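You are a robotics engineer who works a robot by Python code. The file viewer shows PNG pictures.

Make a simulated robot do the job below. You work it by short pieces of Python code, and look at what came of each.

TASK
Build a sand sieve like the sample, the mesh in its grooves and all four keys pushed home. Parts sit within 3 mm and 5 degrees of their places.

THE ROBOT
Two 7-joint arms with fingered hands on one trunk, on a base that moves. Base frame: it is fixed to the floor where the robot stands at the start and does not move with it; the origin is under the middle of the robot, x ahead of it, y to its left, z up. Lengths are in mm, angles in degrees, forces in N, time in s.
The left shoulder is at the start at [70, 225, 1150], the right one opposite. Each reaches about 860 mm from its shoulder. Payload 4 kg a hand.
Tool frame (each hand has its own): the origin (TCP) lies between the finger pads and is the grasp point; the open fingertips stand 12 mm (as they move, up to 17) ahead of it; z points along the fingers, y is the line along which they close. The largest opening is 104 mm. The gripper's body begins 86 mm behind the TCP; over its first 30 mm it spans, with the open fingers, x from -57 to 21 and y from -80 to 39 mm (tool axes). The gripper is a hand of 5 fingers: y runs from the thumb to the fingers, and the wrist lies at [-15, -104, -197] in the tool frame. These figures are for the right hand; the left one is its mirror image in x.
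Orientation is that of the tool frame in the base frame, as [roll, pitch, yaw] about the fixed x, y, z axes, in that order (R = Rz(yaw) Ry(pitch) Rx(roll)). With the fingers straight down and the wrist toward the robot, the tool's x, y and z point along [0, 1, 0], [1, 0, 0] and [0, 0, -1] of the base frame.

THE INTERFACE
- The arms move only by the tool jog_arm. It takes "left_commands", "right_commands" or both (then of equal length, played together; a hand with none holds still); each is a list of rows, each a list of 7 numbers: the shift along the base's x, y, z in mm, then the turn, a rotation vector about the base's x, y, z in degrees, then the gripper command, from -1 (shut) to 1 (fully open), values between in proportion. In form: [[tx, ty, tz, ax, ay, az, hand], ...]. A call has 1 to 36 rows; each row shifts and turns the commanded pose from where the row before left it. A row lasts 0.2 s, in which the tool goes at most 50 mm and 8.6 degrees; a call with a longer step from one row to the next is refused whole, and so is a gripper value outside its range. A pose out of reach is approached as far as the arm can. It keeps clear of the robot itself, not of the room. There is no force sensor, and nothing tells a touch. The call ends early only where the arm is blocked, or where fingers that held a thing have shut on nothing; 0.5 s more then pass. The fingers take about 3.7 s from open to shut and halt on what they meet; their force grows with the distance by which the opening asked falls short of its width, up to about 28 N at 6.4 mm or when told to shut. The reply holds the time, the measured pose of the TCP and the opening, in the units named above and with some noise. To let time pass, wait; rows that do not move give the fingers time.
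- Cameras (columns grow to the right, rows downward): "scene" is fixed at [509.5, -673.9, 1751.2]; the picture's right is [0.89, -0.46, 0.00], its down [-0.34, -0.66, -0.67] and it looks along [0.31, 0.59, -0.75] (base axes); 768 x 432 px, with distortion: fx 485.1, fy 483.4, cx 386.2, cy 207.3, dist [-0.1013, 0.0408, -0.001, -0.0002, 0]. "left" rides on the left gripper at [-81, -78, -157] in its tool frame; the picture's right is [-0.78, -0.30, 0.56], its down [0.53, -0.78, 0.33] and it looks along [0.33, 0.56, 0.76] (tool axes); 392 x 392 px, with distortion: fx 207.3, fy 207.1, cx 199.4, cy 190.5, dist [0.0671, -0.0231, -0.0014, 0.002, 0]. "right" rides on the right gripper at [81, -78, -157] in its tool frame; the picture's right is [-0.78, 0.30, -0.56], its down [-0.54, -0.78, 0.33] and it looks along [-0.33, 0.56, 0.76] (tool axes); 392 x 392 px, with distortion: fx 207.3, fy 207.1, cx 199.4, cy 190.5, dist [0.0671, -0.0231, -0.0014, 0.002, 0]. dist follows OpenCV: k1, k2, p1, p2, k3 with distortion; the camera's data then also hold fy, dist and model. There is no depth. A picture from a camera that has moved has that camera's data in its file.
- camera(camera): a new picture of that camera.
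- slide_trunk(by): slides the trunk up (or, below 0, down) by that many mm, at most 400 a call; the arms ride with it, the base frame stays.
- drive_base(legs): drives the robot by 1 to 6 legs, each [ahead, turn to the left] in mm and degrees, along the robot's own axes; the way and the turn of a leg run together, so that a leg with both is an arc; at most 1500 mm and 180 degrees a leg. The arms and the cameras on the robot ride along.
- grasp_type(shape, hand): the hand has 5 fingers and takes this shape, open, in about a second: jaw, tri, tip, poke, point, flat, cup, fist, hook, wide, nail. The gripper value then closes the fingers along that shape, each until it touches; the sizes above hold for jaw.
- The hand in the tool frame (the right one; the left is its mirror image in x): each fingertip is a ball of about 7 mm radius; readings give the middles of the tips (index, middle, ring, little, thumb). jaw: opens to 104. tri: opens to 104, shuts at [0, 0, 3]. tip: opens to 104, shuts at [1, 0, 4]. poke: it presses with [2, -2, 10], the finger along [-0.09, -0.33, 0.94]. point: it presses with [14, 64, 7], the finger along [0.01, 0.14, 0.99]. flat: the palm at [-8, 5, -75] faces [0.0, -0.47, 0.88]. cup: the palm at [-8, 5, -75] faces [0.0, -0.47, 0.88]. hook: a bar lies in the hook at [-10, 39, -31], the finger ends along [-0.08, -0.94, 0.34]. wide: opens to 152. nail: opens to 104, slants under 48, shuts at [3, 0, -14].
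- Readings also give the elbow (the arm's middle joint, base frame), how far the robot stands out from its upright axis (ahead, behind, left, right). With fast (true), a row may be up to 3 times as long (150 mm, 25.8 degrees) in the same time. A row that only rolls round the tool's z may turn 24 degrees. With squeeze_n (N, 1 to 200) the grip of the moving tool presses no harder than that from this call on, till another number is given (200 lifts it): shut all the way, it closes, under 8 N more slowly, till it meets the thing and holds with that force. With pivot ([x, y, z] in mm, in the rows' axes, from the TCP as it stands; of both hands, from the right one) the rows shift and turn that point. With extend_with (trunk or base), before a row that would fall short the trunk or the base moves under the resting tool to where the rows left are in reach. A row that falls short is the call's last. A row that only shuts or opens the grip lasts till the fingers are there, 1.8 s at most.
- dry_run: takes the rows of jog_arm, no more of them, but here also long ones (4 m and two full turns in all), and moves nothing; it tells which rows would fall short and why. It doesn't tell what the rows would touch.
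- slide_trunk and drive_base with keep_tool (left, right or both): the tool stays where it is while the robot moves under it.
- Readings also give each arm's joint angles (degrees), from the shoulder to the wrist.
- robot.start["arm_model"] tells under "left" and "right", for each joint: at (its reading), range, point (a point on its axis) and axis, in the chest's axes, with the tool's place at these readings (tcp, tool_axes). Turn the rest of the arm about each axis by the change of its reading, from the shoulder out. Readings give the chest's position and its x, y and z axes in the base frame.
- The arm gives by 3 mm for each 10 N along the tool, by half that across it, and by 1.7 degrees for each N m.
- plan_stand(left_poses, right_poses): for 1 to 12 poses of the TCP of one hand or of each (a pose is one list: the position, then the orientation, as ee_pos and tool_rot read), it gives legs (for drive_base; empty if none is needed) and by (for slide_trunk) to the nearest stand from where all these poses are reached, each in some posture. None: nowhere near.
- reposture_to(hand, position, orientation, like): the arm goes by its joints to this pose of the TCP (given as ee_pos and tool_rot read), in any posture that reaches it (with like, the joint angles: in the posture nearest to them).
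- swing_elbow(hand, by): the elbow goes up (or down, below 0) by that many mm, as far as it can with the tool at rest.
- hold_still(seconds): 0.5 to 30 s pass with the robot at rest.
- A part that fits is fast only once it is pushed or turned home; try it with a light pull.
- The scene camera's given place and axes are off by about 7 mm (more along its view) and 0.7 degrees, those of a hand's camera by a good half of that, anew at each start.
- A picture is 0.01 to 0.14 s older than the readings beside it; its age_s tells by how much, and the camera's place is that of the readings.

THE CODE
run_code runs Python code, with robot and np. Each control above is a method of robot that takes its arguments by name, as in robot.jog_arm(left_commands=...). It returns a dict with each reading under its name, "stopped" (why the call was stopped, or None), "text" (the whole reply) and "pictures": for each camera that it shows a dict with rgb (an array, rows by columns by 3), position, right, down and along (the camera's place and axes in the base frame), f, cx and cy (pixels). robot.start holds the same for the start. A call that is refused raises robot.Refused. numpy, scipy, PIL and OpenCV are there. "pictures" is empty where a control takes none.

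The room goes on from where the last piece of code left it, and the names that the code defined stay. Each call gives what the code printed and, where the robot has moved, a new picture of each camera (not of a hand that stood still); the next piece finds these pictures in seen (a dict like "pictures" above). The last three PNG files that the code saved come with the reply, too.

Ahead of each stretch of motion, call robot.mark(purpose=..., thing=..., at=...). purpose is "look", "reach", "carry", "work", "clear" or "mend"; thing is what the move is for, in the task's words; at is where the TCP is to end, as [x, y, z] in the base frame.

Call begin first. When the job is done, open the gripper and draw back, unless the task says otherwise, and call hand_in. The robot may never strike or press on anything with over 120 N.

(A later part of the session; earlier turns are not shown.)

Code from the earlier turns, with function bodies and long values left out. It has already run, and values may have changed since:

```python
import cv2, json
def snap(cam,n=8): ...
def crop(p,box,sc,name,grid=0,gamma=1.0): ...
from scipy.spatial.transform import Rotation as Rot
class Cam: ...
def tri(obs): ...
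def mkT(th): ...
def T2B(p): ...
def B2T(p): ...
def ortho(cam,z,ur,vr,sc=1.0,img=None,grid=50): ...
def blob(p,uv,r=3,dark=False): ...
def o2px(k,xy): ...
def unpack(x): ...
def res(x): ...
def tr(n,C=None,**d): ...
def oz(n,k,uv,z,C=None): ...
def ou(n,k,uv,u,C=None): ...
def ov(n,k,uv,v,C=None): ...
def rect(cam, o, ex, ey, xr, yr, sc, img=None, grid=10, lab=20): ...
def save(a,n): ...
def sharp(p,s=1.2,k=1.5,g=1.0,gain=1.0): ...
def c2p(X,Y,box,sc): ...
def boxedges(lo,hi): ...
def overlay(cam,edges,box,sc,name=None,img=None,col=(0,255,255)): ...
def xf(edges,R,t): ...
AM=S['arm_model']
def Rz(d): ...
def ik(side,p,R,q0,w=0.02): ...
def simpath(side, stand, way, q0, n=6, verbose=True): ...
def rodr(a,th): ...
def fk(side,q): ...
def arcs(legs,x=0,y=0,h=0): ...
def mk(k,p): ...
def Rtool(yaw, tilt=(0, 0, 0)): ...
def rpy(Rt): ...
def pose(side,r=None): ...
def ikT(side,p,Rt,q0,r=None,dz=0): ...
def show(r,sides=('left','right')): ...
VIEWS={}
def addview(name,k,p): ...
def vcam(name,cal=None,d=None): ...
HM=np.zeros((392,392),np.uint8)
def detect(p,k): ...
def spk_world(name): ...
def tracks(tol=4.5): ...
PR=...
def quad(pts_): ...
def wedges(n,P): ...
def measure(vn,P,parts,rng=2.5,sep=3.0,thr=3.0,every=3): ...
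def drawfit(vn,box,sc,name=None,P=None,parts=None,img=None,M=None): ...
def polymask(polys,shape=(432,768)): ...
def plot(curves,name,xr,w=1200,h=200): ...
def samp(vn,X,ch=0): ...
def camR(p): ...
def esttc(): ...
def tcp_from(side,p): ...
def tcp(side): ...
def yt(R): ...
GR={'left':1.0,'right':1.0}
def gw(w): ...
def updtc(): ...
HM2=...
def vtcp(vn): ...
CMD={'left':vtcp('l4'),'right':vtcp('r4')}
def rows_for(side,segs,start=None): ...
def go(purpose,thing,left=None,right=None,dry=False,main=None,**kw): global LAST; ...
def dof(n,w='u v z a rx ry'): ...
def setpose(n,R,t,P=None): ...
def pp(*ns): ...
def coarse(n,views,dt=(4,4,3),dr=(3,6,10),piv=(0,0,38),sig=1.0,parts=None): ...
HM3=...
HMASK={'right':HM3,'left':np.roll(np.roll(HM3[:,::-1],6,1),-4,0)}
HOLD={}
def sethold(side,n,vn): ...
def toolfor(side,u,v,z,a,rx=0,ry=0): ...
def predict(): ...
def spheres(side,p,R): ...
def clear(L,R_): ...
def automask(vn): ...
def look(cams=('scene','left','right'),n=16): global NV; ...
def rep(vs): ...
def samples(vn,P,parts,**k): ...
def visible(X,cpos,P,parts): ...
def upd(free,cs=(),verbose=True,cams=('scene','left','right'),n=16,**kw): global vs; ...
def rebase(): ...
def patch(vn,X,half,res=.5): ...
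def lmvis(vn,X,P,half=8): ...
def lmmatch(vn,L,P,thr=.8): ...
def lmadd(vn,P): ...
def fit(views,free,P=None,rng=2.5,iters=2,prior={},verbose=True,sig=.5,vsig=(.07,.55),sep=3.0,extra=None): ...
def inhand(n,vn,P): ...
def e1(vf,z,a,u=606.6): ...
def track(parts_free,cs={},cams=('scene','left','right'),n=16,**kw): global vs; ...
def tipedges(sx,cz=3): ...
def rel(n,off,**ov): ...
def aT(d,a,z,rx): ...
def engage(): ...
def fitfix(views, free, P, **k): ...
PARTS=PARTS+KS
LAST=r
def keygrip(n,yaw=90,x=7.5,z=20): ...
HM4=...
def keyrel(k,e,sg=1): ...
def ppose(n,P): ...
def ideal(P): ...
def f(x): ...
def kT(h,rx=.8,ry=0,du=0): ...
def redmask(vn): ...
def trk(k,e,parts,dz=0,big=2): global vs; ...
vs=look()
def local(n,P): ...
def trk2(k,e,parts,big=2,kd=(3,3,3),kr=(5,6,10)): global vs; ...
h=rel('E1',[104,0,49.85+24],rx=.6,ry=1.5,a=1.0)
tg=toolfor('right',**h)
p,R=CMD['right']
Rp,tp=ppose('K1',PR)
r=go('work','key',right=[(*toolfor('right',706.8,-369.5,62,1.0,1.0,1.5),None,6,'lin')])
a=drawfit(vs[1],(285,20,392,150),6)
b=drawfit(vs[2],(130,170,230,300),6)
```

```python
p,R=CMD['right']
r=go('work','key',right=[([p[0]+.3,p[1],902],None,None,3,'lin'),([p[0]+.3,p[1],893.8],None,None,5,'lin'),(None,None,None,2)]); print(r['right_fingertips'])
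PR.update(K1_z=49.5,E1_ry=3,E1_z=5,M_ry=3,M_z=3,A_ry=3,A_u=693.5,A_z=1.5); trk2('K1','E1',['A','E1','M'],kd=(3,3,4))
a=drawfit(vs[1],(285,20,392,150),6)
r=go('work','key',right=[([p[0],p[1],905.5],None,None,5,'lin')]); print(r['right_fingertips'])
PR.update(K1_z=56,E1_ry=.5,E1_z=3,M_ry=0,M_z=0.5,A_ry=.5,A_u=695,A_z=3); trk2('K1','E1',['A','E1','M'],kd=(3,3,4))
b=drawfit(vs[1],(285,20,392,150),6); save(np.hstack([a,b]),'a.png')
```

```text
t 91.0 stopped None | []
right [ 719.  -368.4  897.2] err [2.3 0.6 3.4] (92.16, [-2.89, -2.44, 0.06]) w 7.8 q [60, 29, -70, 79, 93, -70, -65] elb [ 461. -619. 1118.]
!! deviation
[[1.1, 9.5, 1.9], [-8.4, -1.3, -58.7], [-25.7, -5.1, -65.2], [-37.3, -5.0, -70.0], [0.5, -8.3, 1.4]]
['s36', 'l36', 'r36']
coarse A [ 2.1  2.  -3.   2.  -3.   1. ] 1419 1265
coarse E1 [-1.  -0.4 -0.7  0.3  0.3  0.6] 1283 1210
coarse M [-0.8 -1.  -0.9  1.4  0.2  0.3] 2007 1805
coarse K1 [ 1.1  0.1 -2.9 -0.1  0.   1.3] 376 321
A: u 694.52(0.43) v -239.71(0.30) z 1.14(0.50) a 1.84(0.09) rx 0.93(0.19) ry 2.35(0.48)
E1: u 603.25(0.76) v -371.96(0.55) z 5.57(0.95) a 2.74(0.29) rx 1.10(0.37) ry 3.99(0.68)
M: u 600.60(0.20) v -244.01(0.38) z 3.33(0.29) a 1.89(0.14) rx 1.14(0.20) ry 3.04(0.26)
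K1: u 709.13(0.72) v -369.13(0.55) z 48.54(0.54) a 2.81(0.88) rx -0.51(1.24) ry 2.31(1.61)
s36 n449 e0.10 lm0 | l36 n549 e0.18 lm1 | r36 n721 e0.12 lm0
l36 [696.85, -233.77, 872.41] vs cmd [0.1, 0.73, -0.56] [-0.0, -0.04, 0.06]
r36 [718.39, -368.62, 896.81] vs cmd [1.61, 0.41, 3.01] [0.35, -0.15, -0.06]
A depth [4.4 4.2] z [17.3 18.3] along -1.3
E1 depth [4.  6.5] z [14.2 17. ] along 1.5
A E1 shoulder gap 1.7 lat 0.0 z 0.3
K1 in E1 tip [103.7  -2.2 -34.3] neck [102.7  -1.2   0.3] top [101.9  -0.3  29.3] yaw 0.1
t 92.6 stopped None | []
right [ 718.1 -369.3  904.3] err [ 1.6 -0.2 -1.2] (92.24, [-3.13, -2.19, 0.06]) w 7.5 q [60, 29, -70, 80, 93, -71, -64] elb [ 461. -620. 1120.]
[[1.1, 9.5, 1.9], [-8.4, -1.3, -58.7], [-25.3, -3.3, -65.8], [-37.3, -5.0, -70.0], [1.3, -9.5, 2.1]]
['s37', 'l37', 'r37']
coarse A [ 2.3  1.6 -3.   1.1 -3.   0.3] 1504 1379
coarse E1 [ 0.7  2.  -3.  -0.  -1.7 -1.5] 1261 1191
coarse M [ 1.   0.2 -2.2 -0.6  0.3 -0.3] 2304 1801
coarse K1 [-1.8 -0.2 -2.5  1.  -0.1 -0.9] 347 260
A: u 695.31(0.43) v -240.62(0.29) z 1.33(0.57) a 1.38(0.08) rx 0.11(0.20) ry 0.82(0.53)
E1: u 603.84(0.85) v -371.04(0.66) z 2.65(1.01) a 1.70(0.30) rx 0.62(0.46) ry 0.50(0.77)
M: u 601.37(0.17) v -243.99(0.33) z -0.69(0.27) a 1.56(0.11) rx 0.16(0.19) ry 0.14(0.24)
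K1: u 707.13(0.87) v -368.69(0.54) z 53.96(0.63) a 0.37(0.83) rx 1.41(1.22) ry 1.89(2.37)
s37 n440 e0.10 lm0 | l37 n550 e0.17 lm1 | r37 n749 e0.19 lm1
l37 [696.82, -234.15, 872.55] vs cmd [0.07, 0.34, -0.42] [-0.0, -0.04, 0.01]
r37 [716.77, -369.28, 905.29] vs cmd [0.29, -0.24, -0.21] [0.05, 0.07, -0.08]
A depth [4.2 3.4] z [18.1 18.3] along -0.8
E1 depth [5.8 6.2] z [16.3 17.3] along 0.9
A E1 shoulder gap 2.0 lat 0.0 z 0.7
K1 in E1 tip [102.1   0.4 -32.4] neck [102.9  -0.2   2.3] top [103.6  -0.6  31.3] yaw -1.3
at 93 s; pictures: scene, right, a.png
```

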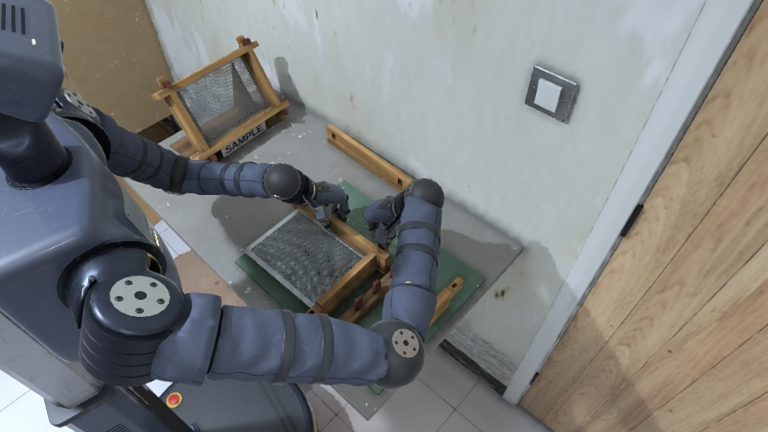

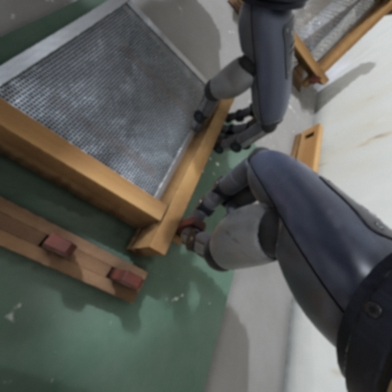

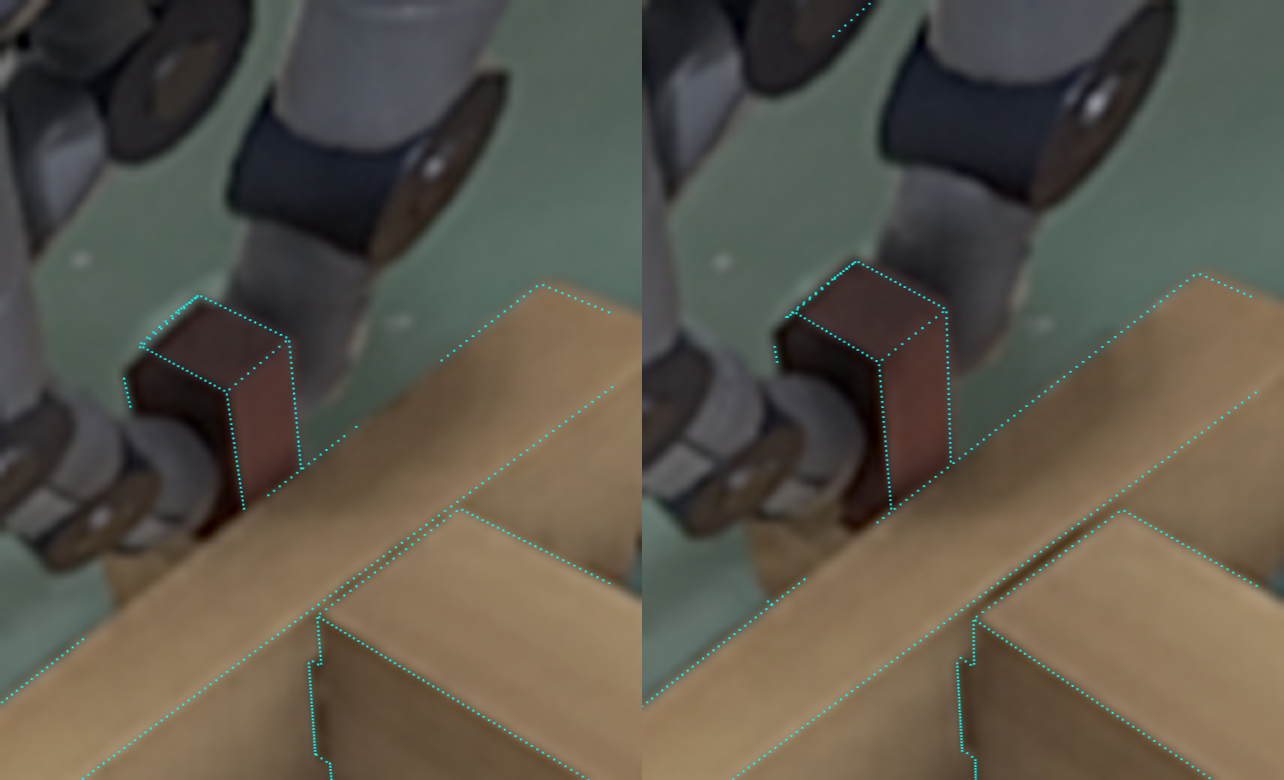

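```python
print({k:round(v,2) for k,v in PR.items()})
show(LAST)
vs=look()
print(vs)
save(cv2.resize(sharp(VIEWS[vs[0]]['p'],1.2,0,.7),None,fx=2,fy=2,interpolation=cv2.INTER_CUBIC),'s.png')
save(np.hstack([cv2.resize(VIEWS[v]['p']['rgb'],None,fx=2,fy=2,interpolation=cv2.INTER_CUBIC) for v in vs[1:]]),'h.png')
```

```text
{'ZT': np.float64(818.77), 'ZM': np.float64(827.83), 'sL': np.float64(159.8), 'sT': np.float64(16.14), 'sH': np.float64(59.35), 'mc': np.float64(128.01), 'mw': np.float64(16.8), 'mz0': np.float64(28.38), 'mz1': np.float64(50.01), 'eL': np.float64(84.74), 'eT': np.float64(16.29), 'eH': np.float64(59.29), 'tz0': np.float64(28.17), 'tz1': np.float64(49.85), 'tL': 131, 'tT': np.float64(16.49), 'h0': np.float64(100.25), 'h1': np.float64(111.63), 'hw': np.float64(7.93), 'meshU': np.float64(90.04), 'meshV': np.float64(125.19), 'rim': np.float64(11.9), 'meshZ': np.float64(21.14), 'meshT': np.float64(1.12), 'A_u': np.float64(695.31), 'A_v': np.float64(-240.62), 'A_a': np.float64(1.38), 'B_u': np.float64(925.27), 'B_v': np.float64(-122.87), 'B_a': np.float64(-1.85), 'E1_u': np.float64(603.84), 'E1_v': np.float64(-371.04), 'E1_a': np.float64(1.7), 'E2_u': np.float64(641.5), 'E2_v': np.float64(-548.58), 'E2_a': np.float64(-0.05), 'M_u': np.float64(601.37), 'M_v': np.float64(-243.99), 'M_a': np.float64(1.56), 'mat_u': np.float64(661.63), 'mat_v': np.float64(-346.05), 'mat_a': np.float64(0.01), 'matU': np.float64(179.37), 'matV': np.float64(229.43), 'R_u': np.float64(603.78), 'R_v': np.float64(-427.2), 'R_a': np.float64(-0.03), 'rU': np.float64(109.87), 'rV': np.float64(13.58), 'rH': np.float64(28.69), 'A_z': np.float64(1.33), 'A_rx': np.float64(0.11), 'A_ry': np.float64(0.82), 'B_z': 0, 'B_rx': 0, 'B_ry': 0, 'E1_z': np.float64(2.65), 'E1_rx': np.float64(0.62), 'E1_ry':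 np.float64(0.5), 'E2_z': 0, 'E2_rx': 0, 'E2_ry': 0, 'M_z': np.float64(-0.69), 'M_rx': np.float64(0.16), 'M_ry': np.float64(0.14), 'rimD': np.float64(0.28), 'kW': np.float64(17.86), 'kH': np.float64(29.12), 'kT': 7.15, 'kC': np.float64(4.71), 'kC2': np.float64(4.8), 'kS': 9.6, 'kS2': np.float64(7.64), 'kL': 34.7, 'K1_u': np.float64(707.13), 'K1_v': np.float64(-368.69), 'K1_z': np.float64(53.96), 'K1_a': np.float64(0.37), 'K1_rx': np.float64(1.41), 'K1_ry': np.float64(1.89), 'K2_u': np.float64(572.67), 'K2_v': np.float64(-427.35), 'K2_z': np.float64(36.11), 'K2_a': np.float64(-0.67), 'K2_rx': np.float64(-0.43), 'K2_ry': np.float64(3.09), 'K3_u': np.float64(626.96), 'K3_v': np.float64(-428.23), 'K3_z': np.float64(36.97), 'K3_a': np.float64(2.02), 'K3_rx': np.float64(-1.26), 'K3_ry': np.float64(3.49), 'K4_u': np.float64(682.79), 'K4_v': np.float64(-427.64), 'K4_z': np.float64(36.66), 'K4_a': np.float64(0.73), 'K4_rx': np.float64(-0.09), 'K4_ry': np.float64(2.12)}
t 92.6 stopped None
left [ 696.2 -233.6  871.4] yaw -5.0 tilt [-0.5  1.8  0. ] w 11.0 q [25.8, 18.3, -51.6, 110.9, 1.7, -93.7, 60.1] elb [497.   68.7 978.5]
   tips [[-5.9, 13.2, 3.4], [12.8, 12.2, 4.6], [27.2, 9.6, -0.1], [41.5, 8.7, -11.2], [-0.2, -14.2, 1.9]]
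right [ 718.6 -369.3  903.6] yaw 92.2 tilt [-3.  -2.2  0.1] w 7.5 q [60.4, 29.0, -70.2, 79.7, 93.0, -70.9, -63.9] elb [ 461.3 -620.3 1119.8]
   tips [[1.1, 9.5, 1.9], [-8.4, -1.3, -58.7], [-25.3, -3.3, -65.8], [-37.3, -5.0, -70.0], [1.3, -9.5, 2.1]]
['s38', 'l38', 'r38']
['s38', 'l38', 'r38']
at 93 s; pictures: s.png, h.png
```

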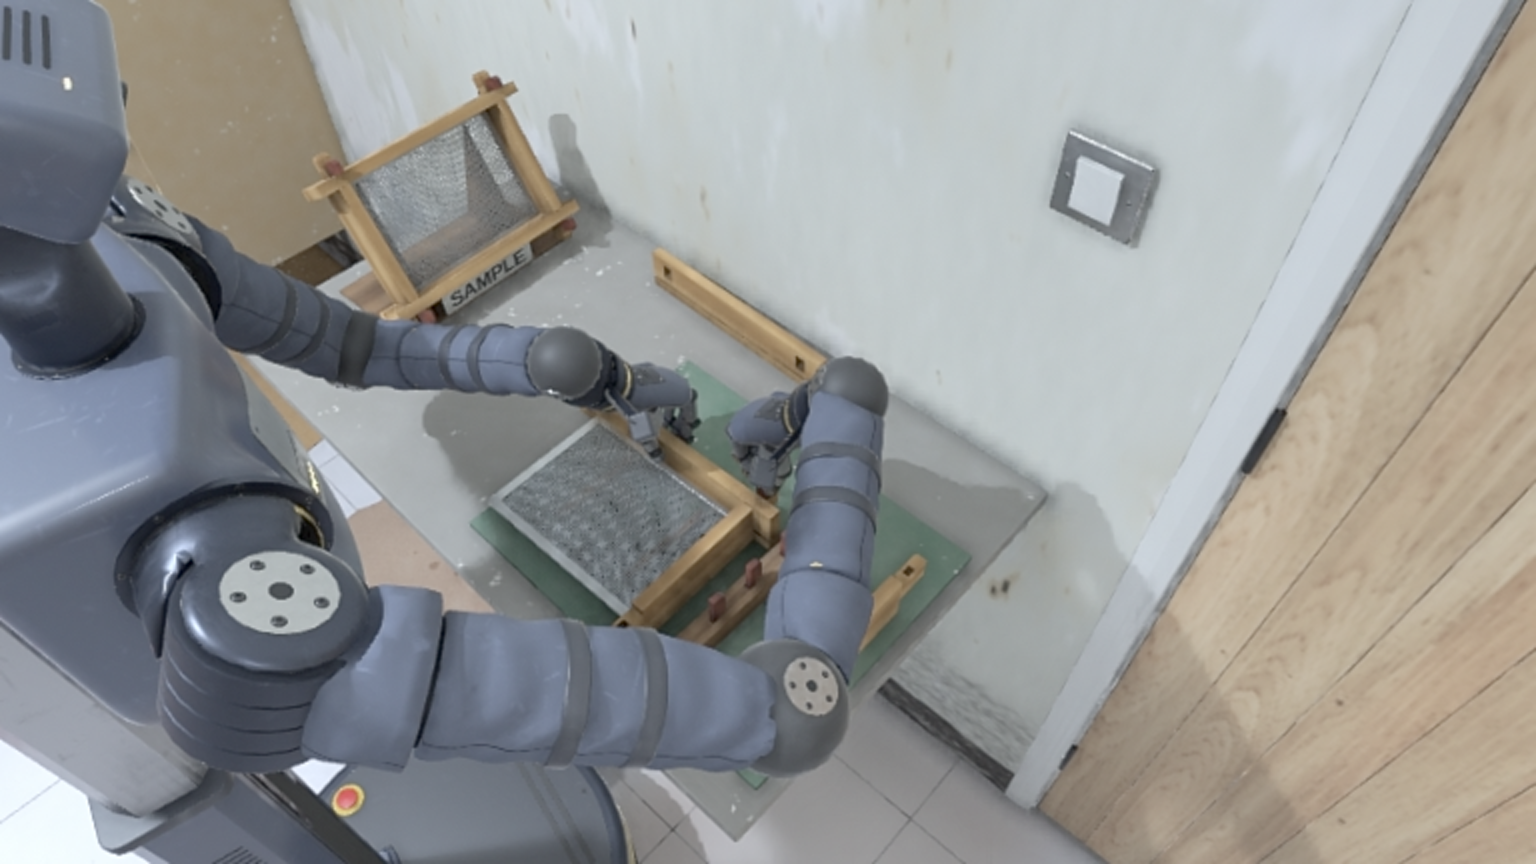

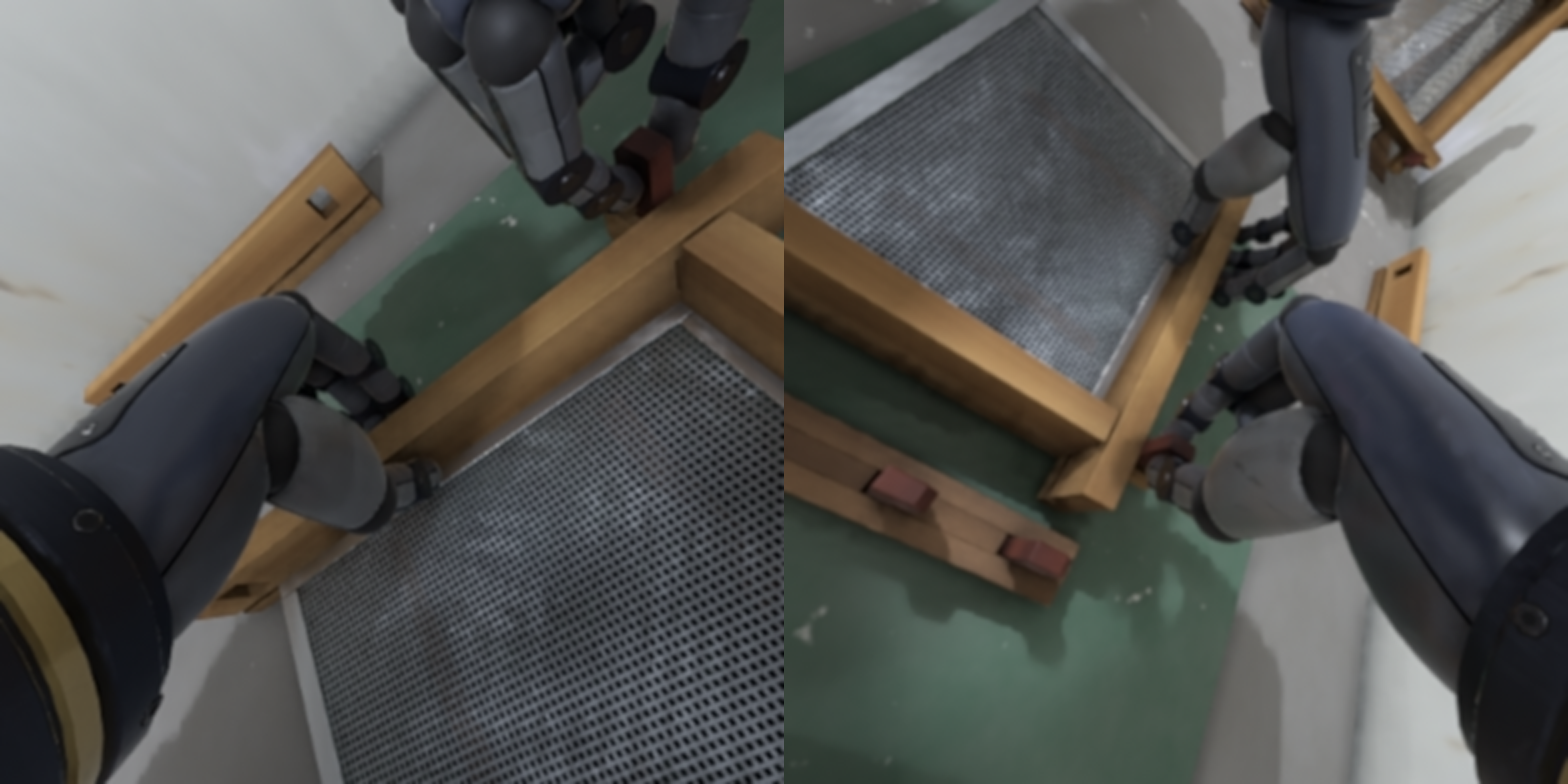

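```python
for v in vs[1:]: redmask(v)
fit({v:PARTS for v in vs},sum([dof(n) for n in ['A','E1','M','K1']],[]),iters=3); rep(vs); engage(); keyrel('K1','E1')
```

```text
A: u 694.87(0.35) v -240.97(0.24) z 1.63(0.46) a 1.32(0.07) rx -0.07(0.17) ry 1.12(0.40)
E1: u 603.83(1.01) v -371.24(0.68) z 3.15(1.06) a 1.85(0.32) rx 0.61(0.47) ry 0.79(0.80)
M: u 601.36(0.17) v -244.07(0.33) z -0.67(0.28) a 1.56(0.11) rx 0.18(0.19) ry 0.13(0.24)
K1: u 707.12(0.88) v -368.75(0.55) z 54.05(0.63) a 0.32(0.83) rx 1.40(1.24) ry 1.78(2.39)
s38 n442 e0.10 lm0 | l38 n554 e0.19 lm1 | r38 n745 e0.20 lm1
l38 [696.78, -234.25, 872.6] vs cmd [0.03, 0.25, -0.37] [-0.0, -0.04, 0.01]
r38 [716.77, -369.27, 905.31] vs cmd [0.28, -0.23, -0.19] [0.05, 0.07, -0.07]
A depth [4.7 3.7] z [17.5 18.4] along -0.6
E1 depth [5.4 6.3] z [15.3 17.2] along 0.8
A E1 shoulder gap 1.4 lat -0.2 z 0.0
K1 in E1 tip [102.    0.2 -32.2] neck [102.6  -0.3   2.4] top [103.1  -0.7  31.4] yaw -1.5
at 93 s; pictures: none, as the robot has not moved
```

```python
print(AM['right']['range'],AM['left']['range'])
rebase()
p,R=CMD['right']
segs=[(p+[0,0,-5.5],None,None,2),(None,None,None,1),(None,None,20,1),(p+[2,-3,45],None,None,3),((645,-548.5,945),Rtool(-85),None,26)]
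go('reach','x',right=segs,dry=True)
rows,_=rows_for('right',segs); print(np.abs(np.array(rows)[:,3:6]).max(),len(rows))
q=LAST['right_joint angles']
for wp in [(716,-372,950,92),(700,-420,950,45),(680,-460,950,0),(660,-510,950,-45),(645,-548,945,-85),(645,-548,868,-85),(645,-548,975,-85),(620,-430,980,-40),(595,-320,980,5),(570,-210,980,50),(545,-100,975,95),(545,-110,872,95),(595,-116,872,96)]:
    q,e=ikT('right',np.array(wp[:3],float),Rtool(wp[3]),q); print(wp,round(e,1),q.round())
q=LAST['left_joint angles']
for wp in [(696,-234,930,-5),(710,-170,930,-45),(722,-113,930,-90),(720,-113,875,-90)]:
    q,e=ikT('left',np.array(wp[:3],float),Rtool(wp[3]),q); print(wp,round(e,1),q.round())
for yl in(-60,-75,-90,-100):
    print(yl,[clear((np.array([718,-113,875.]),Rtool(yl)),(np.array([u,v,z]),Rtool(96))) for u,v,z in((545,-100,975),(545,-110,872),(595,-116,872))])
```

```text
[[-66.0, 170.0], [-23.0, 147.0], [-147.0, 147.0], [2.0, 144.0], [-164.0, 164.0], [-115.0, 115.0], [-172.0, 172.0]] [[-66.0, 170.0], [-23.0, 147.0], [-147.0, 147.0], [2.0, 144.0], [-164.0, 164.0], [-115.0, 115.0], [-172.0, 172.0]]
every row is in reach
right fingertips at the last pose, as now bent (base frame): [[801.0, -296.0, 942.0], [788.0, -290.0, 1004.0], [772.0, -295.0, 1011.0], [761.0, -299.0, 1015.0], [793.0, -280.0, 943.0]]
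7.2607 33
(716, -372, 950, 92) 0.0 [ 65.  31. -71.  81. 100. -73. -63.]
(700, -420, 950, 45) 0.0 [ 55.  46. -63. 105.  70. -59.  -6.]
(680, -460, 950, 0) 0.0 [ 46.  48. -59. 119.  36. -75.  50.]
(660, -510, 950, -45) 0.0 [ 58.  47. -74. 119.  31. -99.  97.]
(645, -548, 945, -85) 0.1 [  83.   42. -103.  109.   57. -104.  142.]
(645, -548, 868, -85) 0.0 [  77.   39. -109.  103.   51.  -96.  145.]
(645, -548, 975, -85) 0.0 [ 100.   40. -118.  111.   67.  -97.  146.]
(620, -430, 980, -40) 0.0 [  96.   36. -114.  129.   50.  -92.  126.]
(595, -320, 980, 5) 0.0 [  84.   34. -103.  135.   37.  -81.   91.]
(570, -210, 980, 50) 0.0 [ 74.  26. -92. 128.  47. -64.  46.]
(545, -100, 975, 95) 0.0 [ 74.   7. -91. 108.  79. -55.  -8.]
(545, -110, 872, 95) 0.0 [ 55.   9. -89. 101.  67. -57. -20.]
(595, -116, 872, 96) 0.0 [ 55.   7. -84.  91.  74. -59. -31.]
(696, -234, 930, -5) 0.1 [  41.   24.  -63.  117.   13. -101.   72.]
(710, -170, 930, -45) 0.0 [ 48.  49. -66. 120.  43. -63.  35.]
(722, -113, 930, -90) 0.0 [ 56.  57. -69. 103.  94. -56. -42.]
(720, -113, 875, -90) 0.0 [ 48.  54. -68.  99.  91. -53. -46.]
-60 [(np.float64(-22.9), (np.int64(19), np.int64(2))), (np.float64(29.7), (np.int64(19), np.int64(16))), (np.float64(29.4), (np.int64(19), np.int64(16)))]
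-75 [(np.float64(-12.1), (np.int64(19), np.int64(2))), (np.float64(50.3), (np.int64(19), np.int64(12))), (np.float64(39.7), (np.int64(15), np.int64(2)))]
-90 [(np.float64(17.2), (np.int64(19), np.int64(2))), (np.float64(72.5), (np.int64(19), np.int64(2))), (np.float64(40.8), (np.int64(0), np.int64(12)))]
-100 [(np.float64(38.1), (np.int64(19), np.int64(2))), (np.float64(85.0), (np.int64(0), np.int64(12))), (np.float64(36.0), (np.int64(0), np.int64(12)))]
at 93 s; pictures: scene
```

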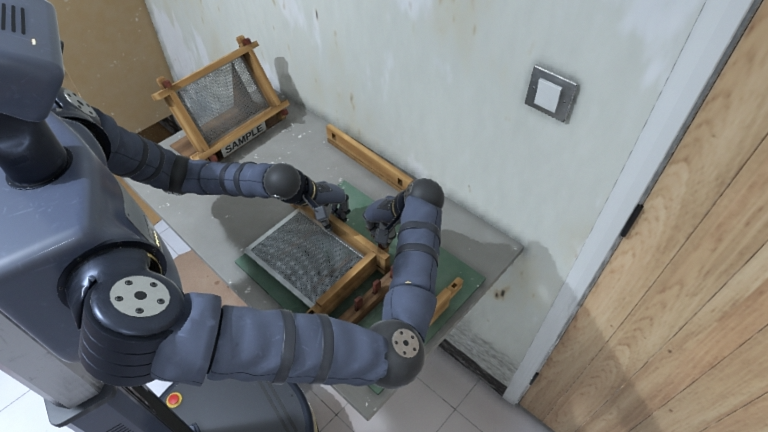

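```python
def pathclear(left=None,right=None):
    tr={}
    for s_,sg in(('left',left),('right',right)):
        p,R=CMD[s_]; tr[s_]=[(p,R)]
        if sg is not None:
            for r in rows_for(s_,sg)[0]:
                p=p+B2T(r[:3]); R=Rot.from_rotvec(np.radians(B2T(r[3:6]))).as_matrix()@R; tr[s_].append((p,R))
    n=max(map(len,tr.values()))
    return [int(clear(tr['left'][min(i,len(tr['left'])-1)],tr['right'][min(i,len(tr['right'])-1)])[0]) for i in range(n)]
p,R=CMD['right']
r=go('work','first key',right=[(p+[0,0,-6],None,None,2),(None,None,None,1)])
if not r['stopped']:
    segs=[(None,None,20,1),(p+[2,-2,40],None,None,3)]
    r=go('clear','first key',right=segs); del HOLD['right']
    segs=[((690,-470,950),Rtool(45),None,7,'lin'),((645,-548.5,935),Rtool(-85),None,17,'lin')]
    print(pathclear(right=segs))
```

```text
t 93.4 stopped None | []
right [ 719.2 -368.9  899.5] err [2.4 0.4 0.2] (92.13, [-2.99, -2.2, 0.06]) w 8.0 q [60, 29, -70, 79, 93, -70, -64] elb [ 464. -622. 1116.]
t 95.5 stopped None | []
right [ 719.9 -371.2  946.7] err [1.1 0.1 1.4] (92.2, [-3.09, -2.35, 0.06]) w 23.2 q [64, 30, -68, 82, 94, -75, -61] elb [ 468. -628. 1135.]
[56, 61, 66, 74, 83, 93, 105, 117, 114, 104, 94, 85, 76, 68, 61, 57, 55, 57, 62, 69, 79, 90, 87, 85, 85]
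at 96 s; pictures: scene, right
```

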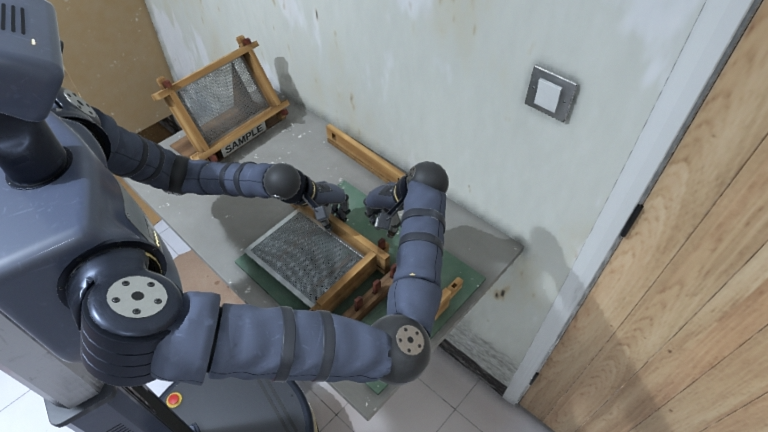

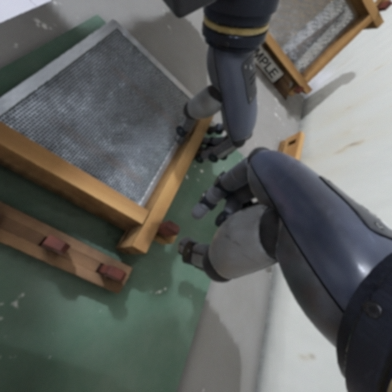

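```python
PR['K1_z']-=2.4
HMASK['right']=(HM4|HM2).astype(np.uint8)
trk2('K1','E1',['A','E1','M'],big=1,kd=(2,2,3),kr=(3,3,5))
a=drawfit(vs[1],(280,30,390,140),7); b=drawfit(vs[2],(100,170,210,280),7)
save(np.hstack([a,b]),'a.png')
```

```text
['s39', 'l39', 'r39']
coarse A [ 0.6 -0.  -1.8  0.6 -0.8  0.3] 1570 1487
coarse E1 [-0.2 -0.2 -2.   1.  -0.3  0.1] 1197 1085
coarse M [-0.3 -0.2 -1.4  0.2 -0.3  0.1] 2164 2052
coarse K1 [-0.4 -0.  -1.3 -0.7 -0.2  1.1] 435 388
A: u 694.99(0.35) v -241.06(0.19) z 1.96(0.39) a 1.32(0.07) rx -0.17(0.17) ry 0.91(0.39)
E1: u 605.45(1.08) v -371.19(0.61) z 2.61(0.73) a 1.82(0.19) rx 0.84(0.50) ry 0.07(0.54)
M: u 601.24(0.15) v -244.64(0.28) z -0.62(0.27) a 1.75(0.11) rx 0.27(0.22) ry 0.08(0.25)
K1: u 706.53(0.68) v -368.84(0.56) z 52.69(0.44) a 1.25(1.25) rx 0.32(1.11) ry 1.34(1.85)
s39 n416 e0.10 lm0 | l39 n584 e0.17 lm4 | r39 n689 e0.12 lm2
l39 [696.79, -234.32, 872.85] vs cmd [0.01, -0.07, 0.25] [-0.03, -0.01, 0.05]
r39 [718.9, -371.75, 947.43] vs cmd [0.14, -0.48, 2.12] [0.07, -0.08, 0.03]
A depth [4.9 3.1] z [16.9 18.6] along -0.9
E1 depth [6.3 6.5] z [16.7 16.6] along -0.3
A E1 shoulder gap 0.3 lat -0.0 z 0.0
K1 in E1 tip [100.3  -0.4 -34.4] neck [101.1  -0.1   0.3] top [101.7   0.1  29.3] yaw -0.6
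at 96 s; pictures: a.png
```

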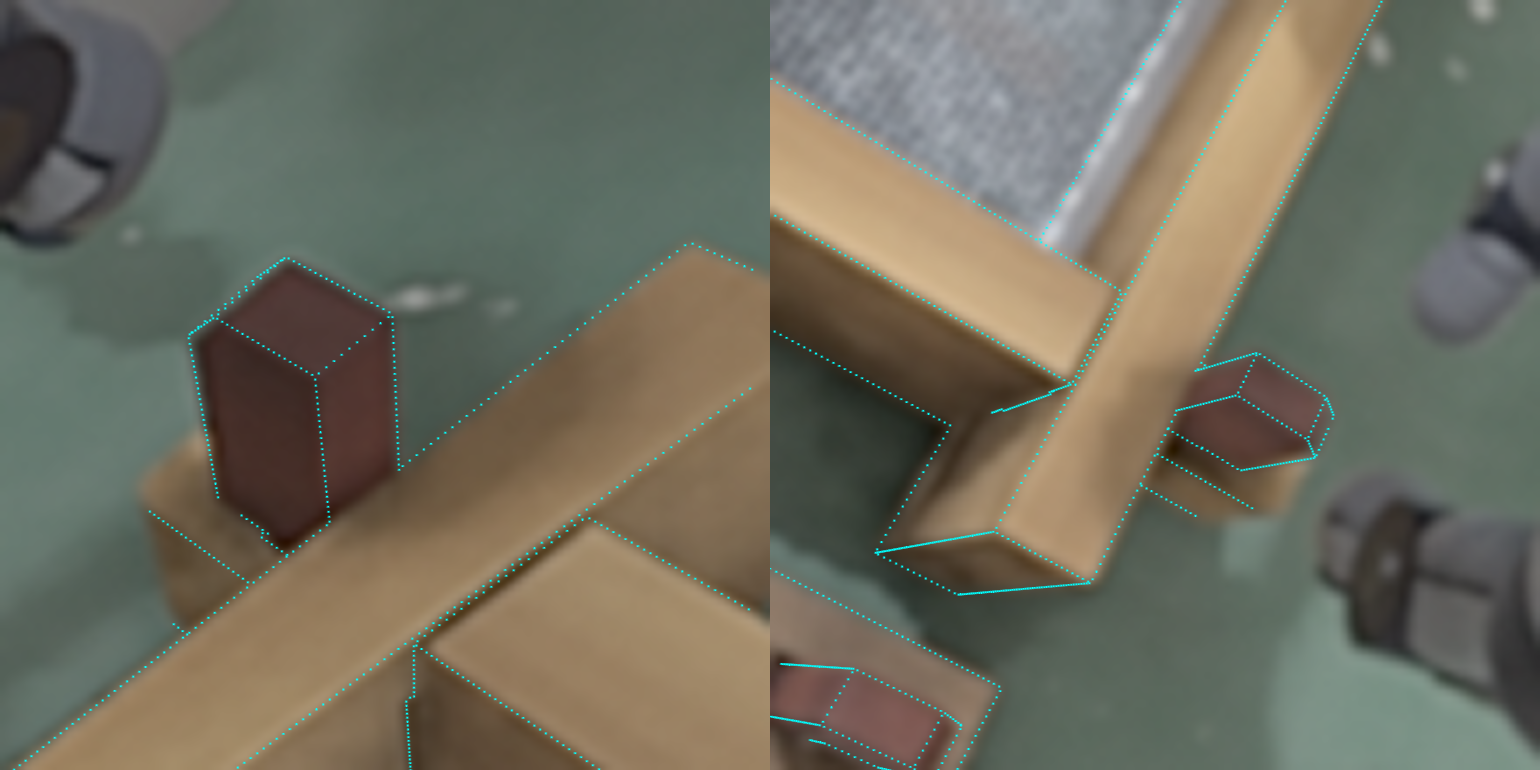

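```python
r=go('reach','second end board',right=[((690,-470,950),Rtool(45),60,7,'lin'),((645,-548.5,930),Rtool(-85),None,17,'lin')])
if not r['bad']:
    r=robot.grasp_type(shape='jaw',hand='right'); LAST=r; GR['right']=1.0; show(r)
```

```text
t 100.8 stopped None | []
right [ 644.7 -547.7  930.3] err [-0.3  0.8  0.3] (-85.21, [0.06, 0.18, 0.0]) w 58.4 q [62, 42, -79, 108, 41, -115, 131] elb [ 417. -677. 1141.]
t 101.7 stopped None
left [ 696.1 -233.6  871.8] yaw -4.9 tilt [-0.6  1.8  0. ] w 8.9 q [25.9, 18.3, -51.6, 111.0, 1.8, -93.9, 60.0] elb [497.3  68.6 980.9]
   tips [[-5.9, 13.2, 3.4], [10.7, 13.0, 4.1], [28.6, 11.1, -0.7], [41.5, 8.7, -11.2], [-0.1, -14.0, 4.2]]
right [ 647.  -547.   929.6] yaw -85.2 tilt [0.2 0.1 0. ] w 93.7 q [61.8, 42.4, -78.7, 108.1, 41.2, -115.0, 131.2] elb [ 417.3 -676.3 1143.3]
   tips [[6.1, 58.3, 3.4], [-11.5, 52.1, 3.6], [-26.3, 49.9, 2.0], [-43.0, 49.6, -15.5], [0.7, -59.2, 0.8]]
at 102 s; pictures: scene, right
```

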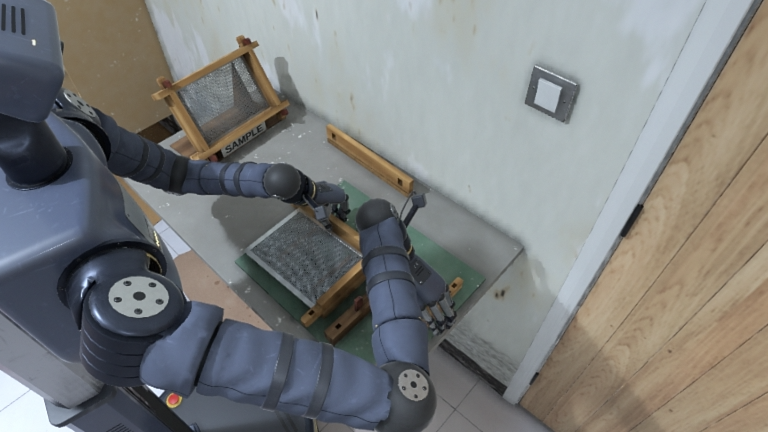

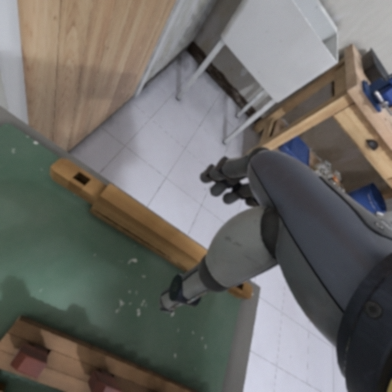

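```python
HMASK['right']=HM.copy()
vs=look()
fit({v:PARTS for v in vs},dof('E2','u v a')+dof('B','u v a'),iters=3); rep(vs)
a=drawfit(vs[2],(40,140,270,320),6,'a.png')
CMD['right']=vtcp(vs[2])
go('reach','x',right=[((645.5,-548.6,868),Rtool(-85),32,6),((645.5,-548.6,975),None,None,5)],dry=True)
```

```text
['s40', 'l40', 'r40']
E2: u 641.60(0.21) v -548.96(0.23) a 0.17(0.13)
B: u 925.11(0.32) v -122.63(0.36) a -1.83(0.15)
s40 n445 e0.10 lm0 | l40 n609 e0.20 lm4 | r40 n387 e0.30 lm12
l40 [696.66, -234.16, 872.86] vs cmd [-0.12, 0.08, 0.26] [-0.06, -0.01, 0.06]
r40 [645.52, -548.96, 931.16] vs cmd [0.52, -0.46, 1.16] [0.02, 0.16, -0.22]
every row is in reach
right fingertips at the last pose, as now bent (base frame): [[825.0, -338.0, 970.0], [810.0, -346.0, 969.0], [796.0, -354.0, 972.0], [780.0, -357.0, 992.0], [769.0, -234.0, 971.0]]
at 108 s; pictures: scene, a.png
```

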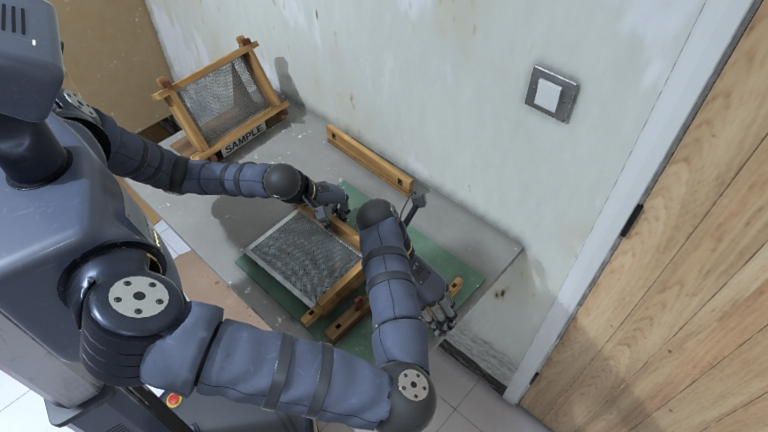

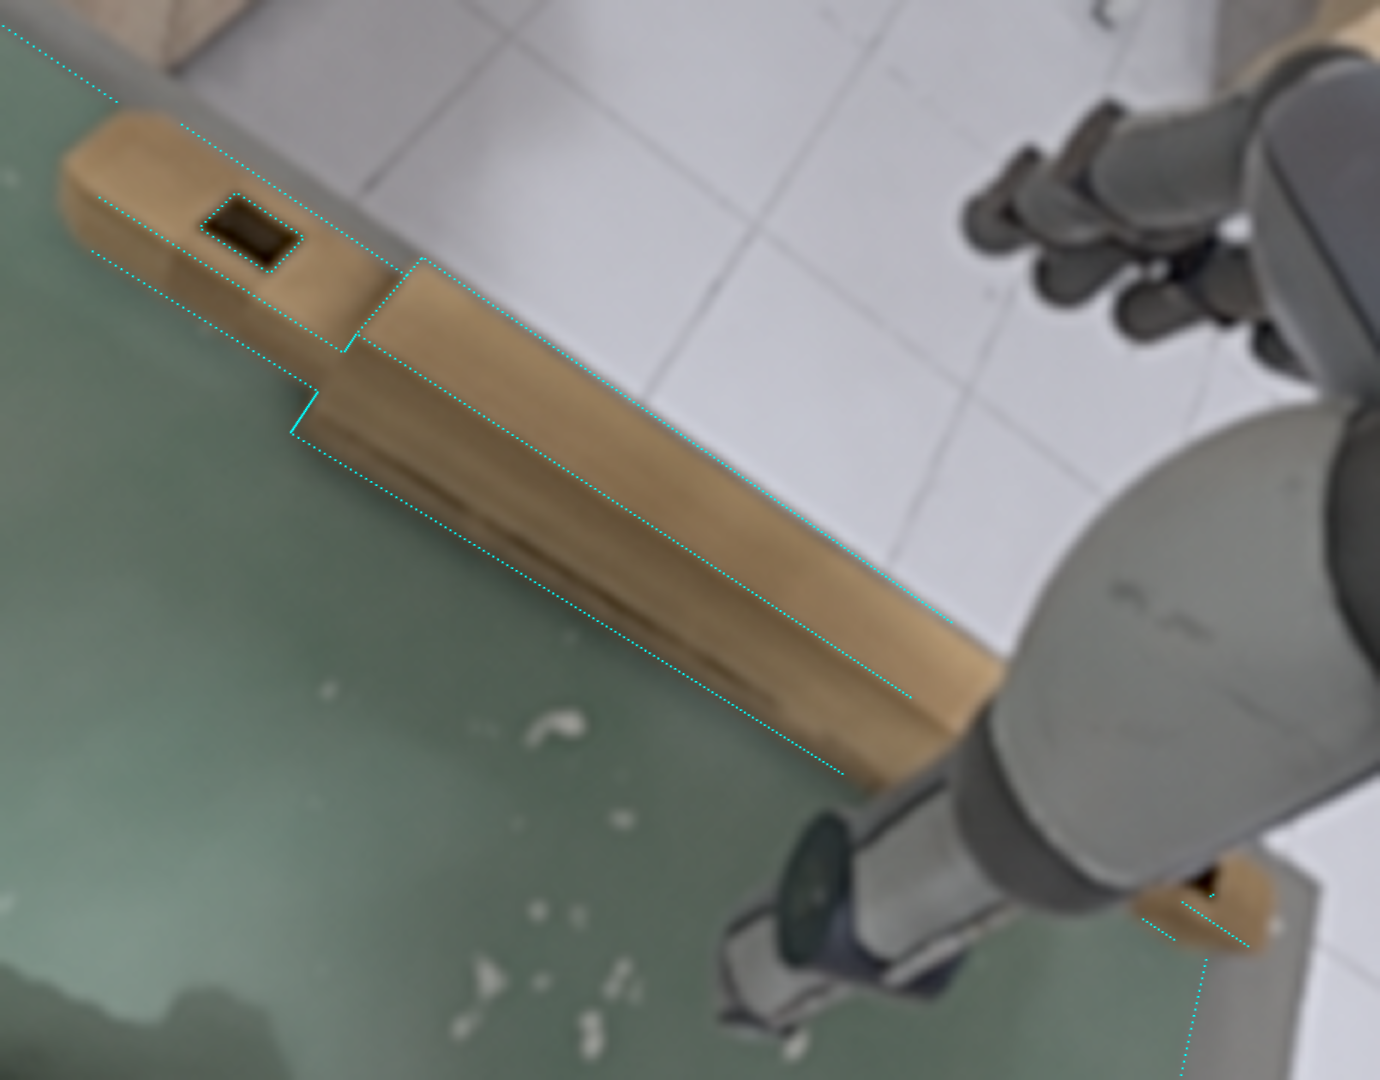

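```python
r=go('reach','second end board',right=[((645.5,-548.7,868),Rtool(-86),30,9),(None,None,30,1),(None,None,0,1)],squeeze_n=9)
show(r)
HMASK['right']=HM3.copy()
vs=look(('scene','right'))
coarse('E2',vs,dt=(3,4,3),dr=(5,3,6))
fit({v:PARTS for v in vs},dof('E2'),iters=3); rep(vs)
a=drawfit(vs[1],(0,100,330,330),4,'a.png')
```

```text
t 112.0 stopped None | []
right [ 645.6 -546.4  867.4] err [ 0.1  2.3 -0.6] (-85.71, [0.12, 0.07, 0.0]) w 7.6 q [59, 40, -85, 102, 38, -107, 134] elb [ 418. -665. 1124.]
t 112.0 stopped None
left [ 696.  -233.5  871.5] yaw -5.0 tilt [-0.5  1.8  0. ] w 10.8 q [25.8, 18.3, -51.6, 110.9, 1.7, -93.7, 60.1] elb [496.6  72.1 980.7]
   tips [[-5.9, 13.2, 3.4], [10.7, 13.0, 4.1], [27.3, 10.1, 0.2], [41.5, 8.7, -11.2], [0.4, -14.1, 2.8]]
right [ 645.5 -546.3  866.5] yaw -85.8 tilt [-0.   0.1  0. ] w 7.6 q [58.8, 40.3, -84.6, 101.9, 37.8, -107.2, 134.5] elb [ 417.9 -665.  1124.1]
   tips [[6.5, 12.2, 5.2], [-11.4, 11.8, 4.3], [-26.7, 10.0, 0.8], [-42.3, 8.1, -12.2], [-0.2, -13.4, 4.0]]
['s41', 'r41']
coarse E2 [-0.3  3.  -0.2 -0.1  0.7 -2.6] 1088 947
E2: u 641.32(0.17) v -546.57(0.50) z 0.16(0.27) a -2.09(0.10) rx 0.24(0.57) ry 0.10(0.16)
s41 n498 e0.10 lm0 | r41 n328 e0.29 lm14
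r41 [646.04, -548.01, 867.9] vs cmd [0.54, 0.69, -0.1] [0.07, 0.04, 0.3]
at 112 s; pictures: scene, right, a.png
```

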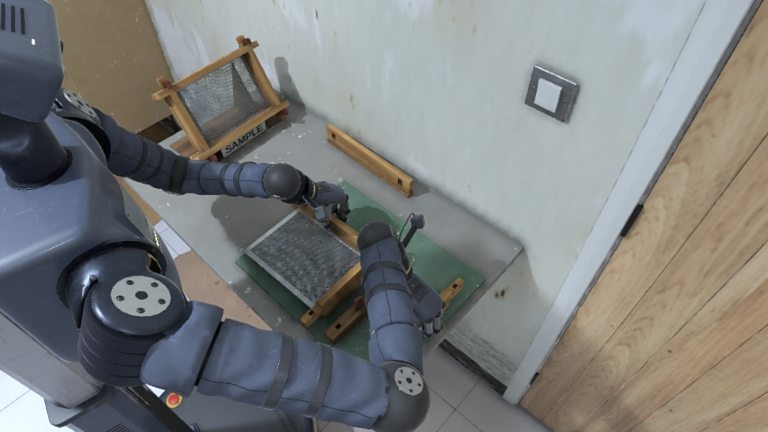

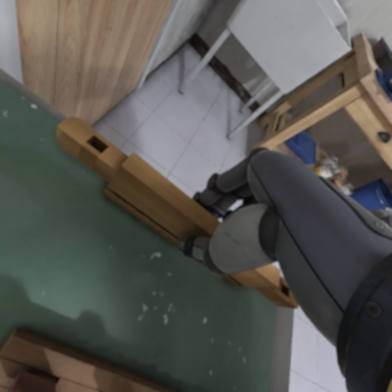

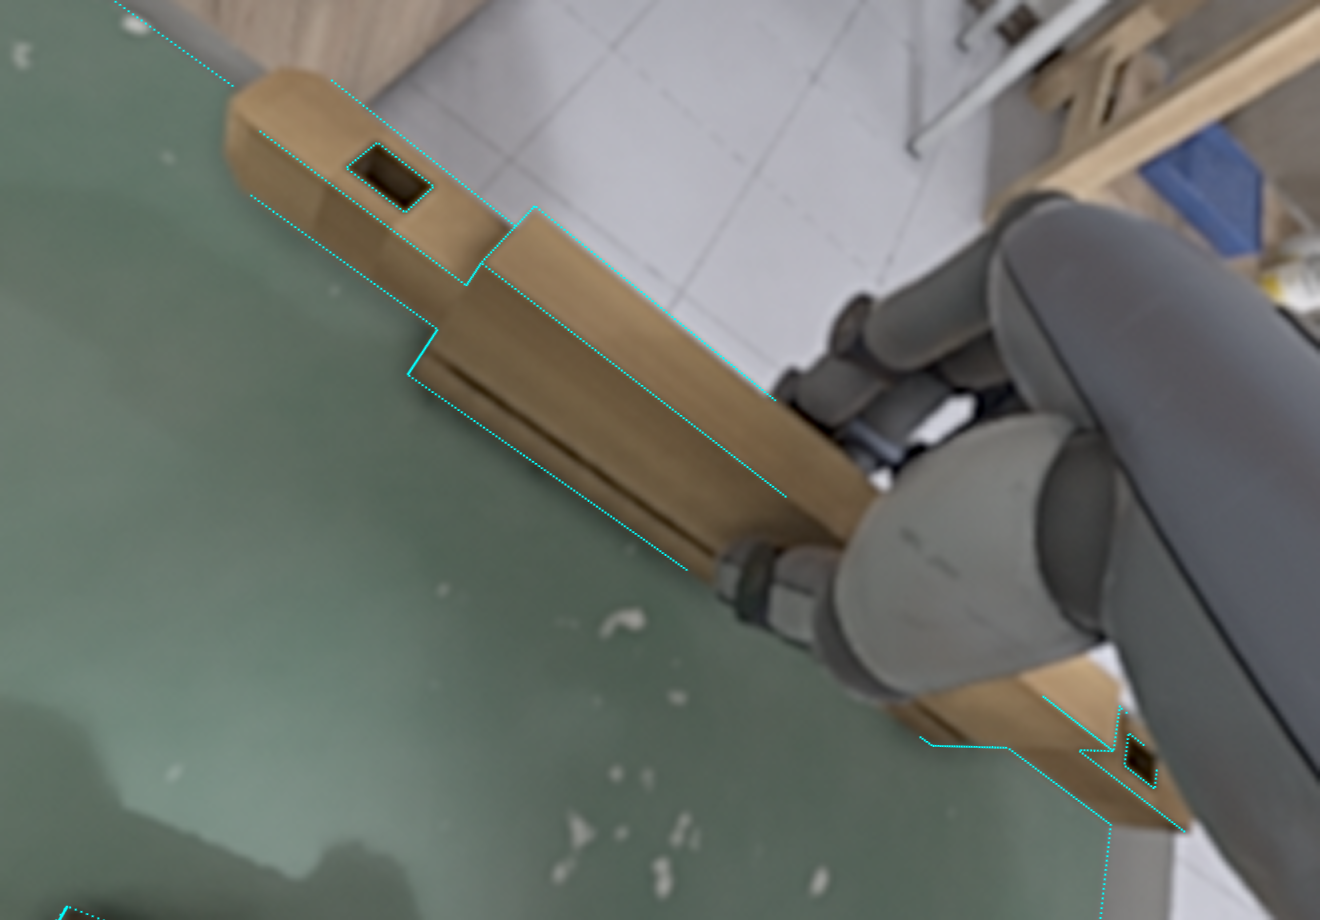

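```python
CMD['right']=vtcp(vs[1]); sethold('right','E2',vs[1])
pl,Rl=CMD['left']; pr,Rr=CMD['right']
L=[(None,None,30,1),(pl+[0,0,45],None,None,4),((722,-165,935),Rtool(-45),34,7)]
R_=[(None,None,None,1),(pr+[0,0,50],None,None,4),((640,-530,970),Rtool(-60),None,7)]
print(pathclear(L,R_)); go('x','x',left=L,right=R_,dry=True)
r=go('carry','second end board',left=L,right=R_); del HOLD['left']
HMASK['left']=HM2[:,::-1].copy() if 'HM2L' not in globals() else HM2L
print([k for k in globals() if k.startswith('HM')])
```

```text
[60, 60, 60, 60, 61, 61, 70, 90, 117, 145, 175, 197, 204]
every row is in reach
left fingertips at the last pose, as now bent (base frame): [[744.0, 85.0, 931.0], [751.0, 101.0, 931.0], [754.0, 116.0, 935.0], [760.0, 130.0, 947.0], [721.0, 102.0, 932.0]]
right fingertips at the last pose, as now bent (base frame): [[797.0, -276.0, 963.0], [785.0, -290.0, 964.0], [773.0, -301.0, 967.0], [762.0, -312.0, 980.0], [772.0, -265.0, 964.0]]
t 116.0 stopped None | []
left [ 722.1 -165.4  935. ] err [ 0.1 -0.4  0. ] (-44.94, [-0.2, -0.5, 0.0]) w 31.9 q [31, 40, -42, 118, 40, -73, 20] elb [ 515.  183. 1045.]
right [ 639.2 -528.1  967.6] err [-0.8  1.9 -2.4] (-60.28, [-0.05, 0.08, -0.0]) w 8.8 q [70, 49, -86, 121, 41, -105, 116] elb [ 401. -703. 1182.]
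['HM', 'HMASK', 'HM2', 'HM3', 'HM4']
at 116 s; pictures: scene, right, left
```

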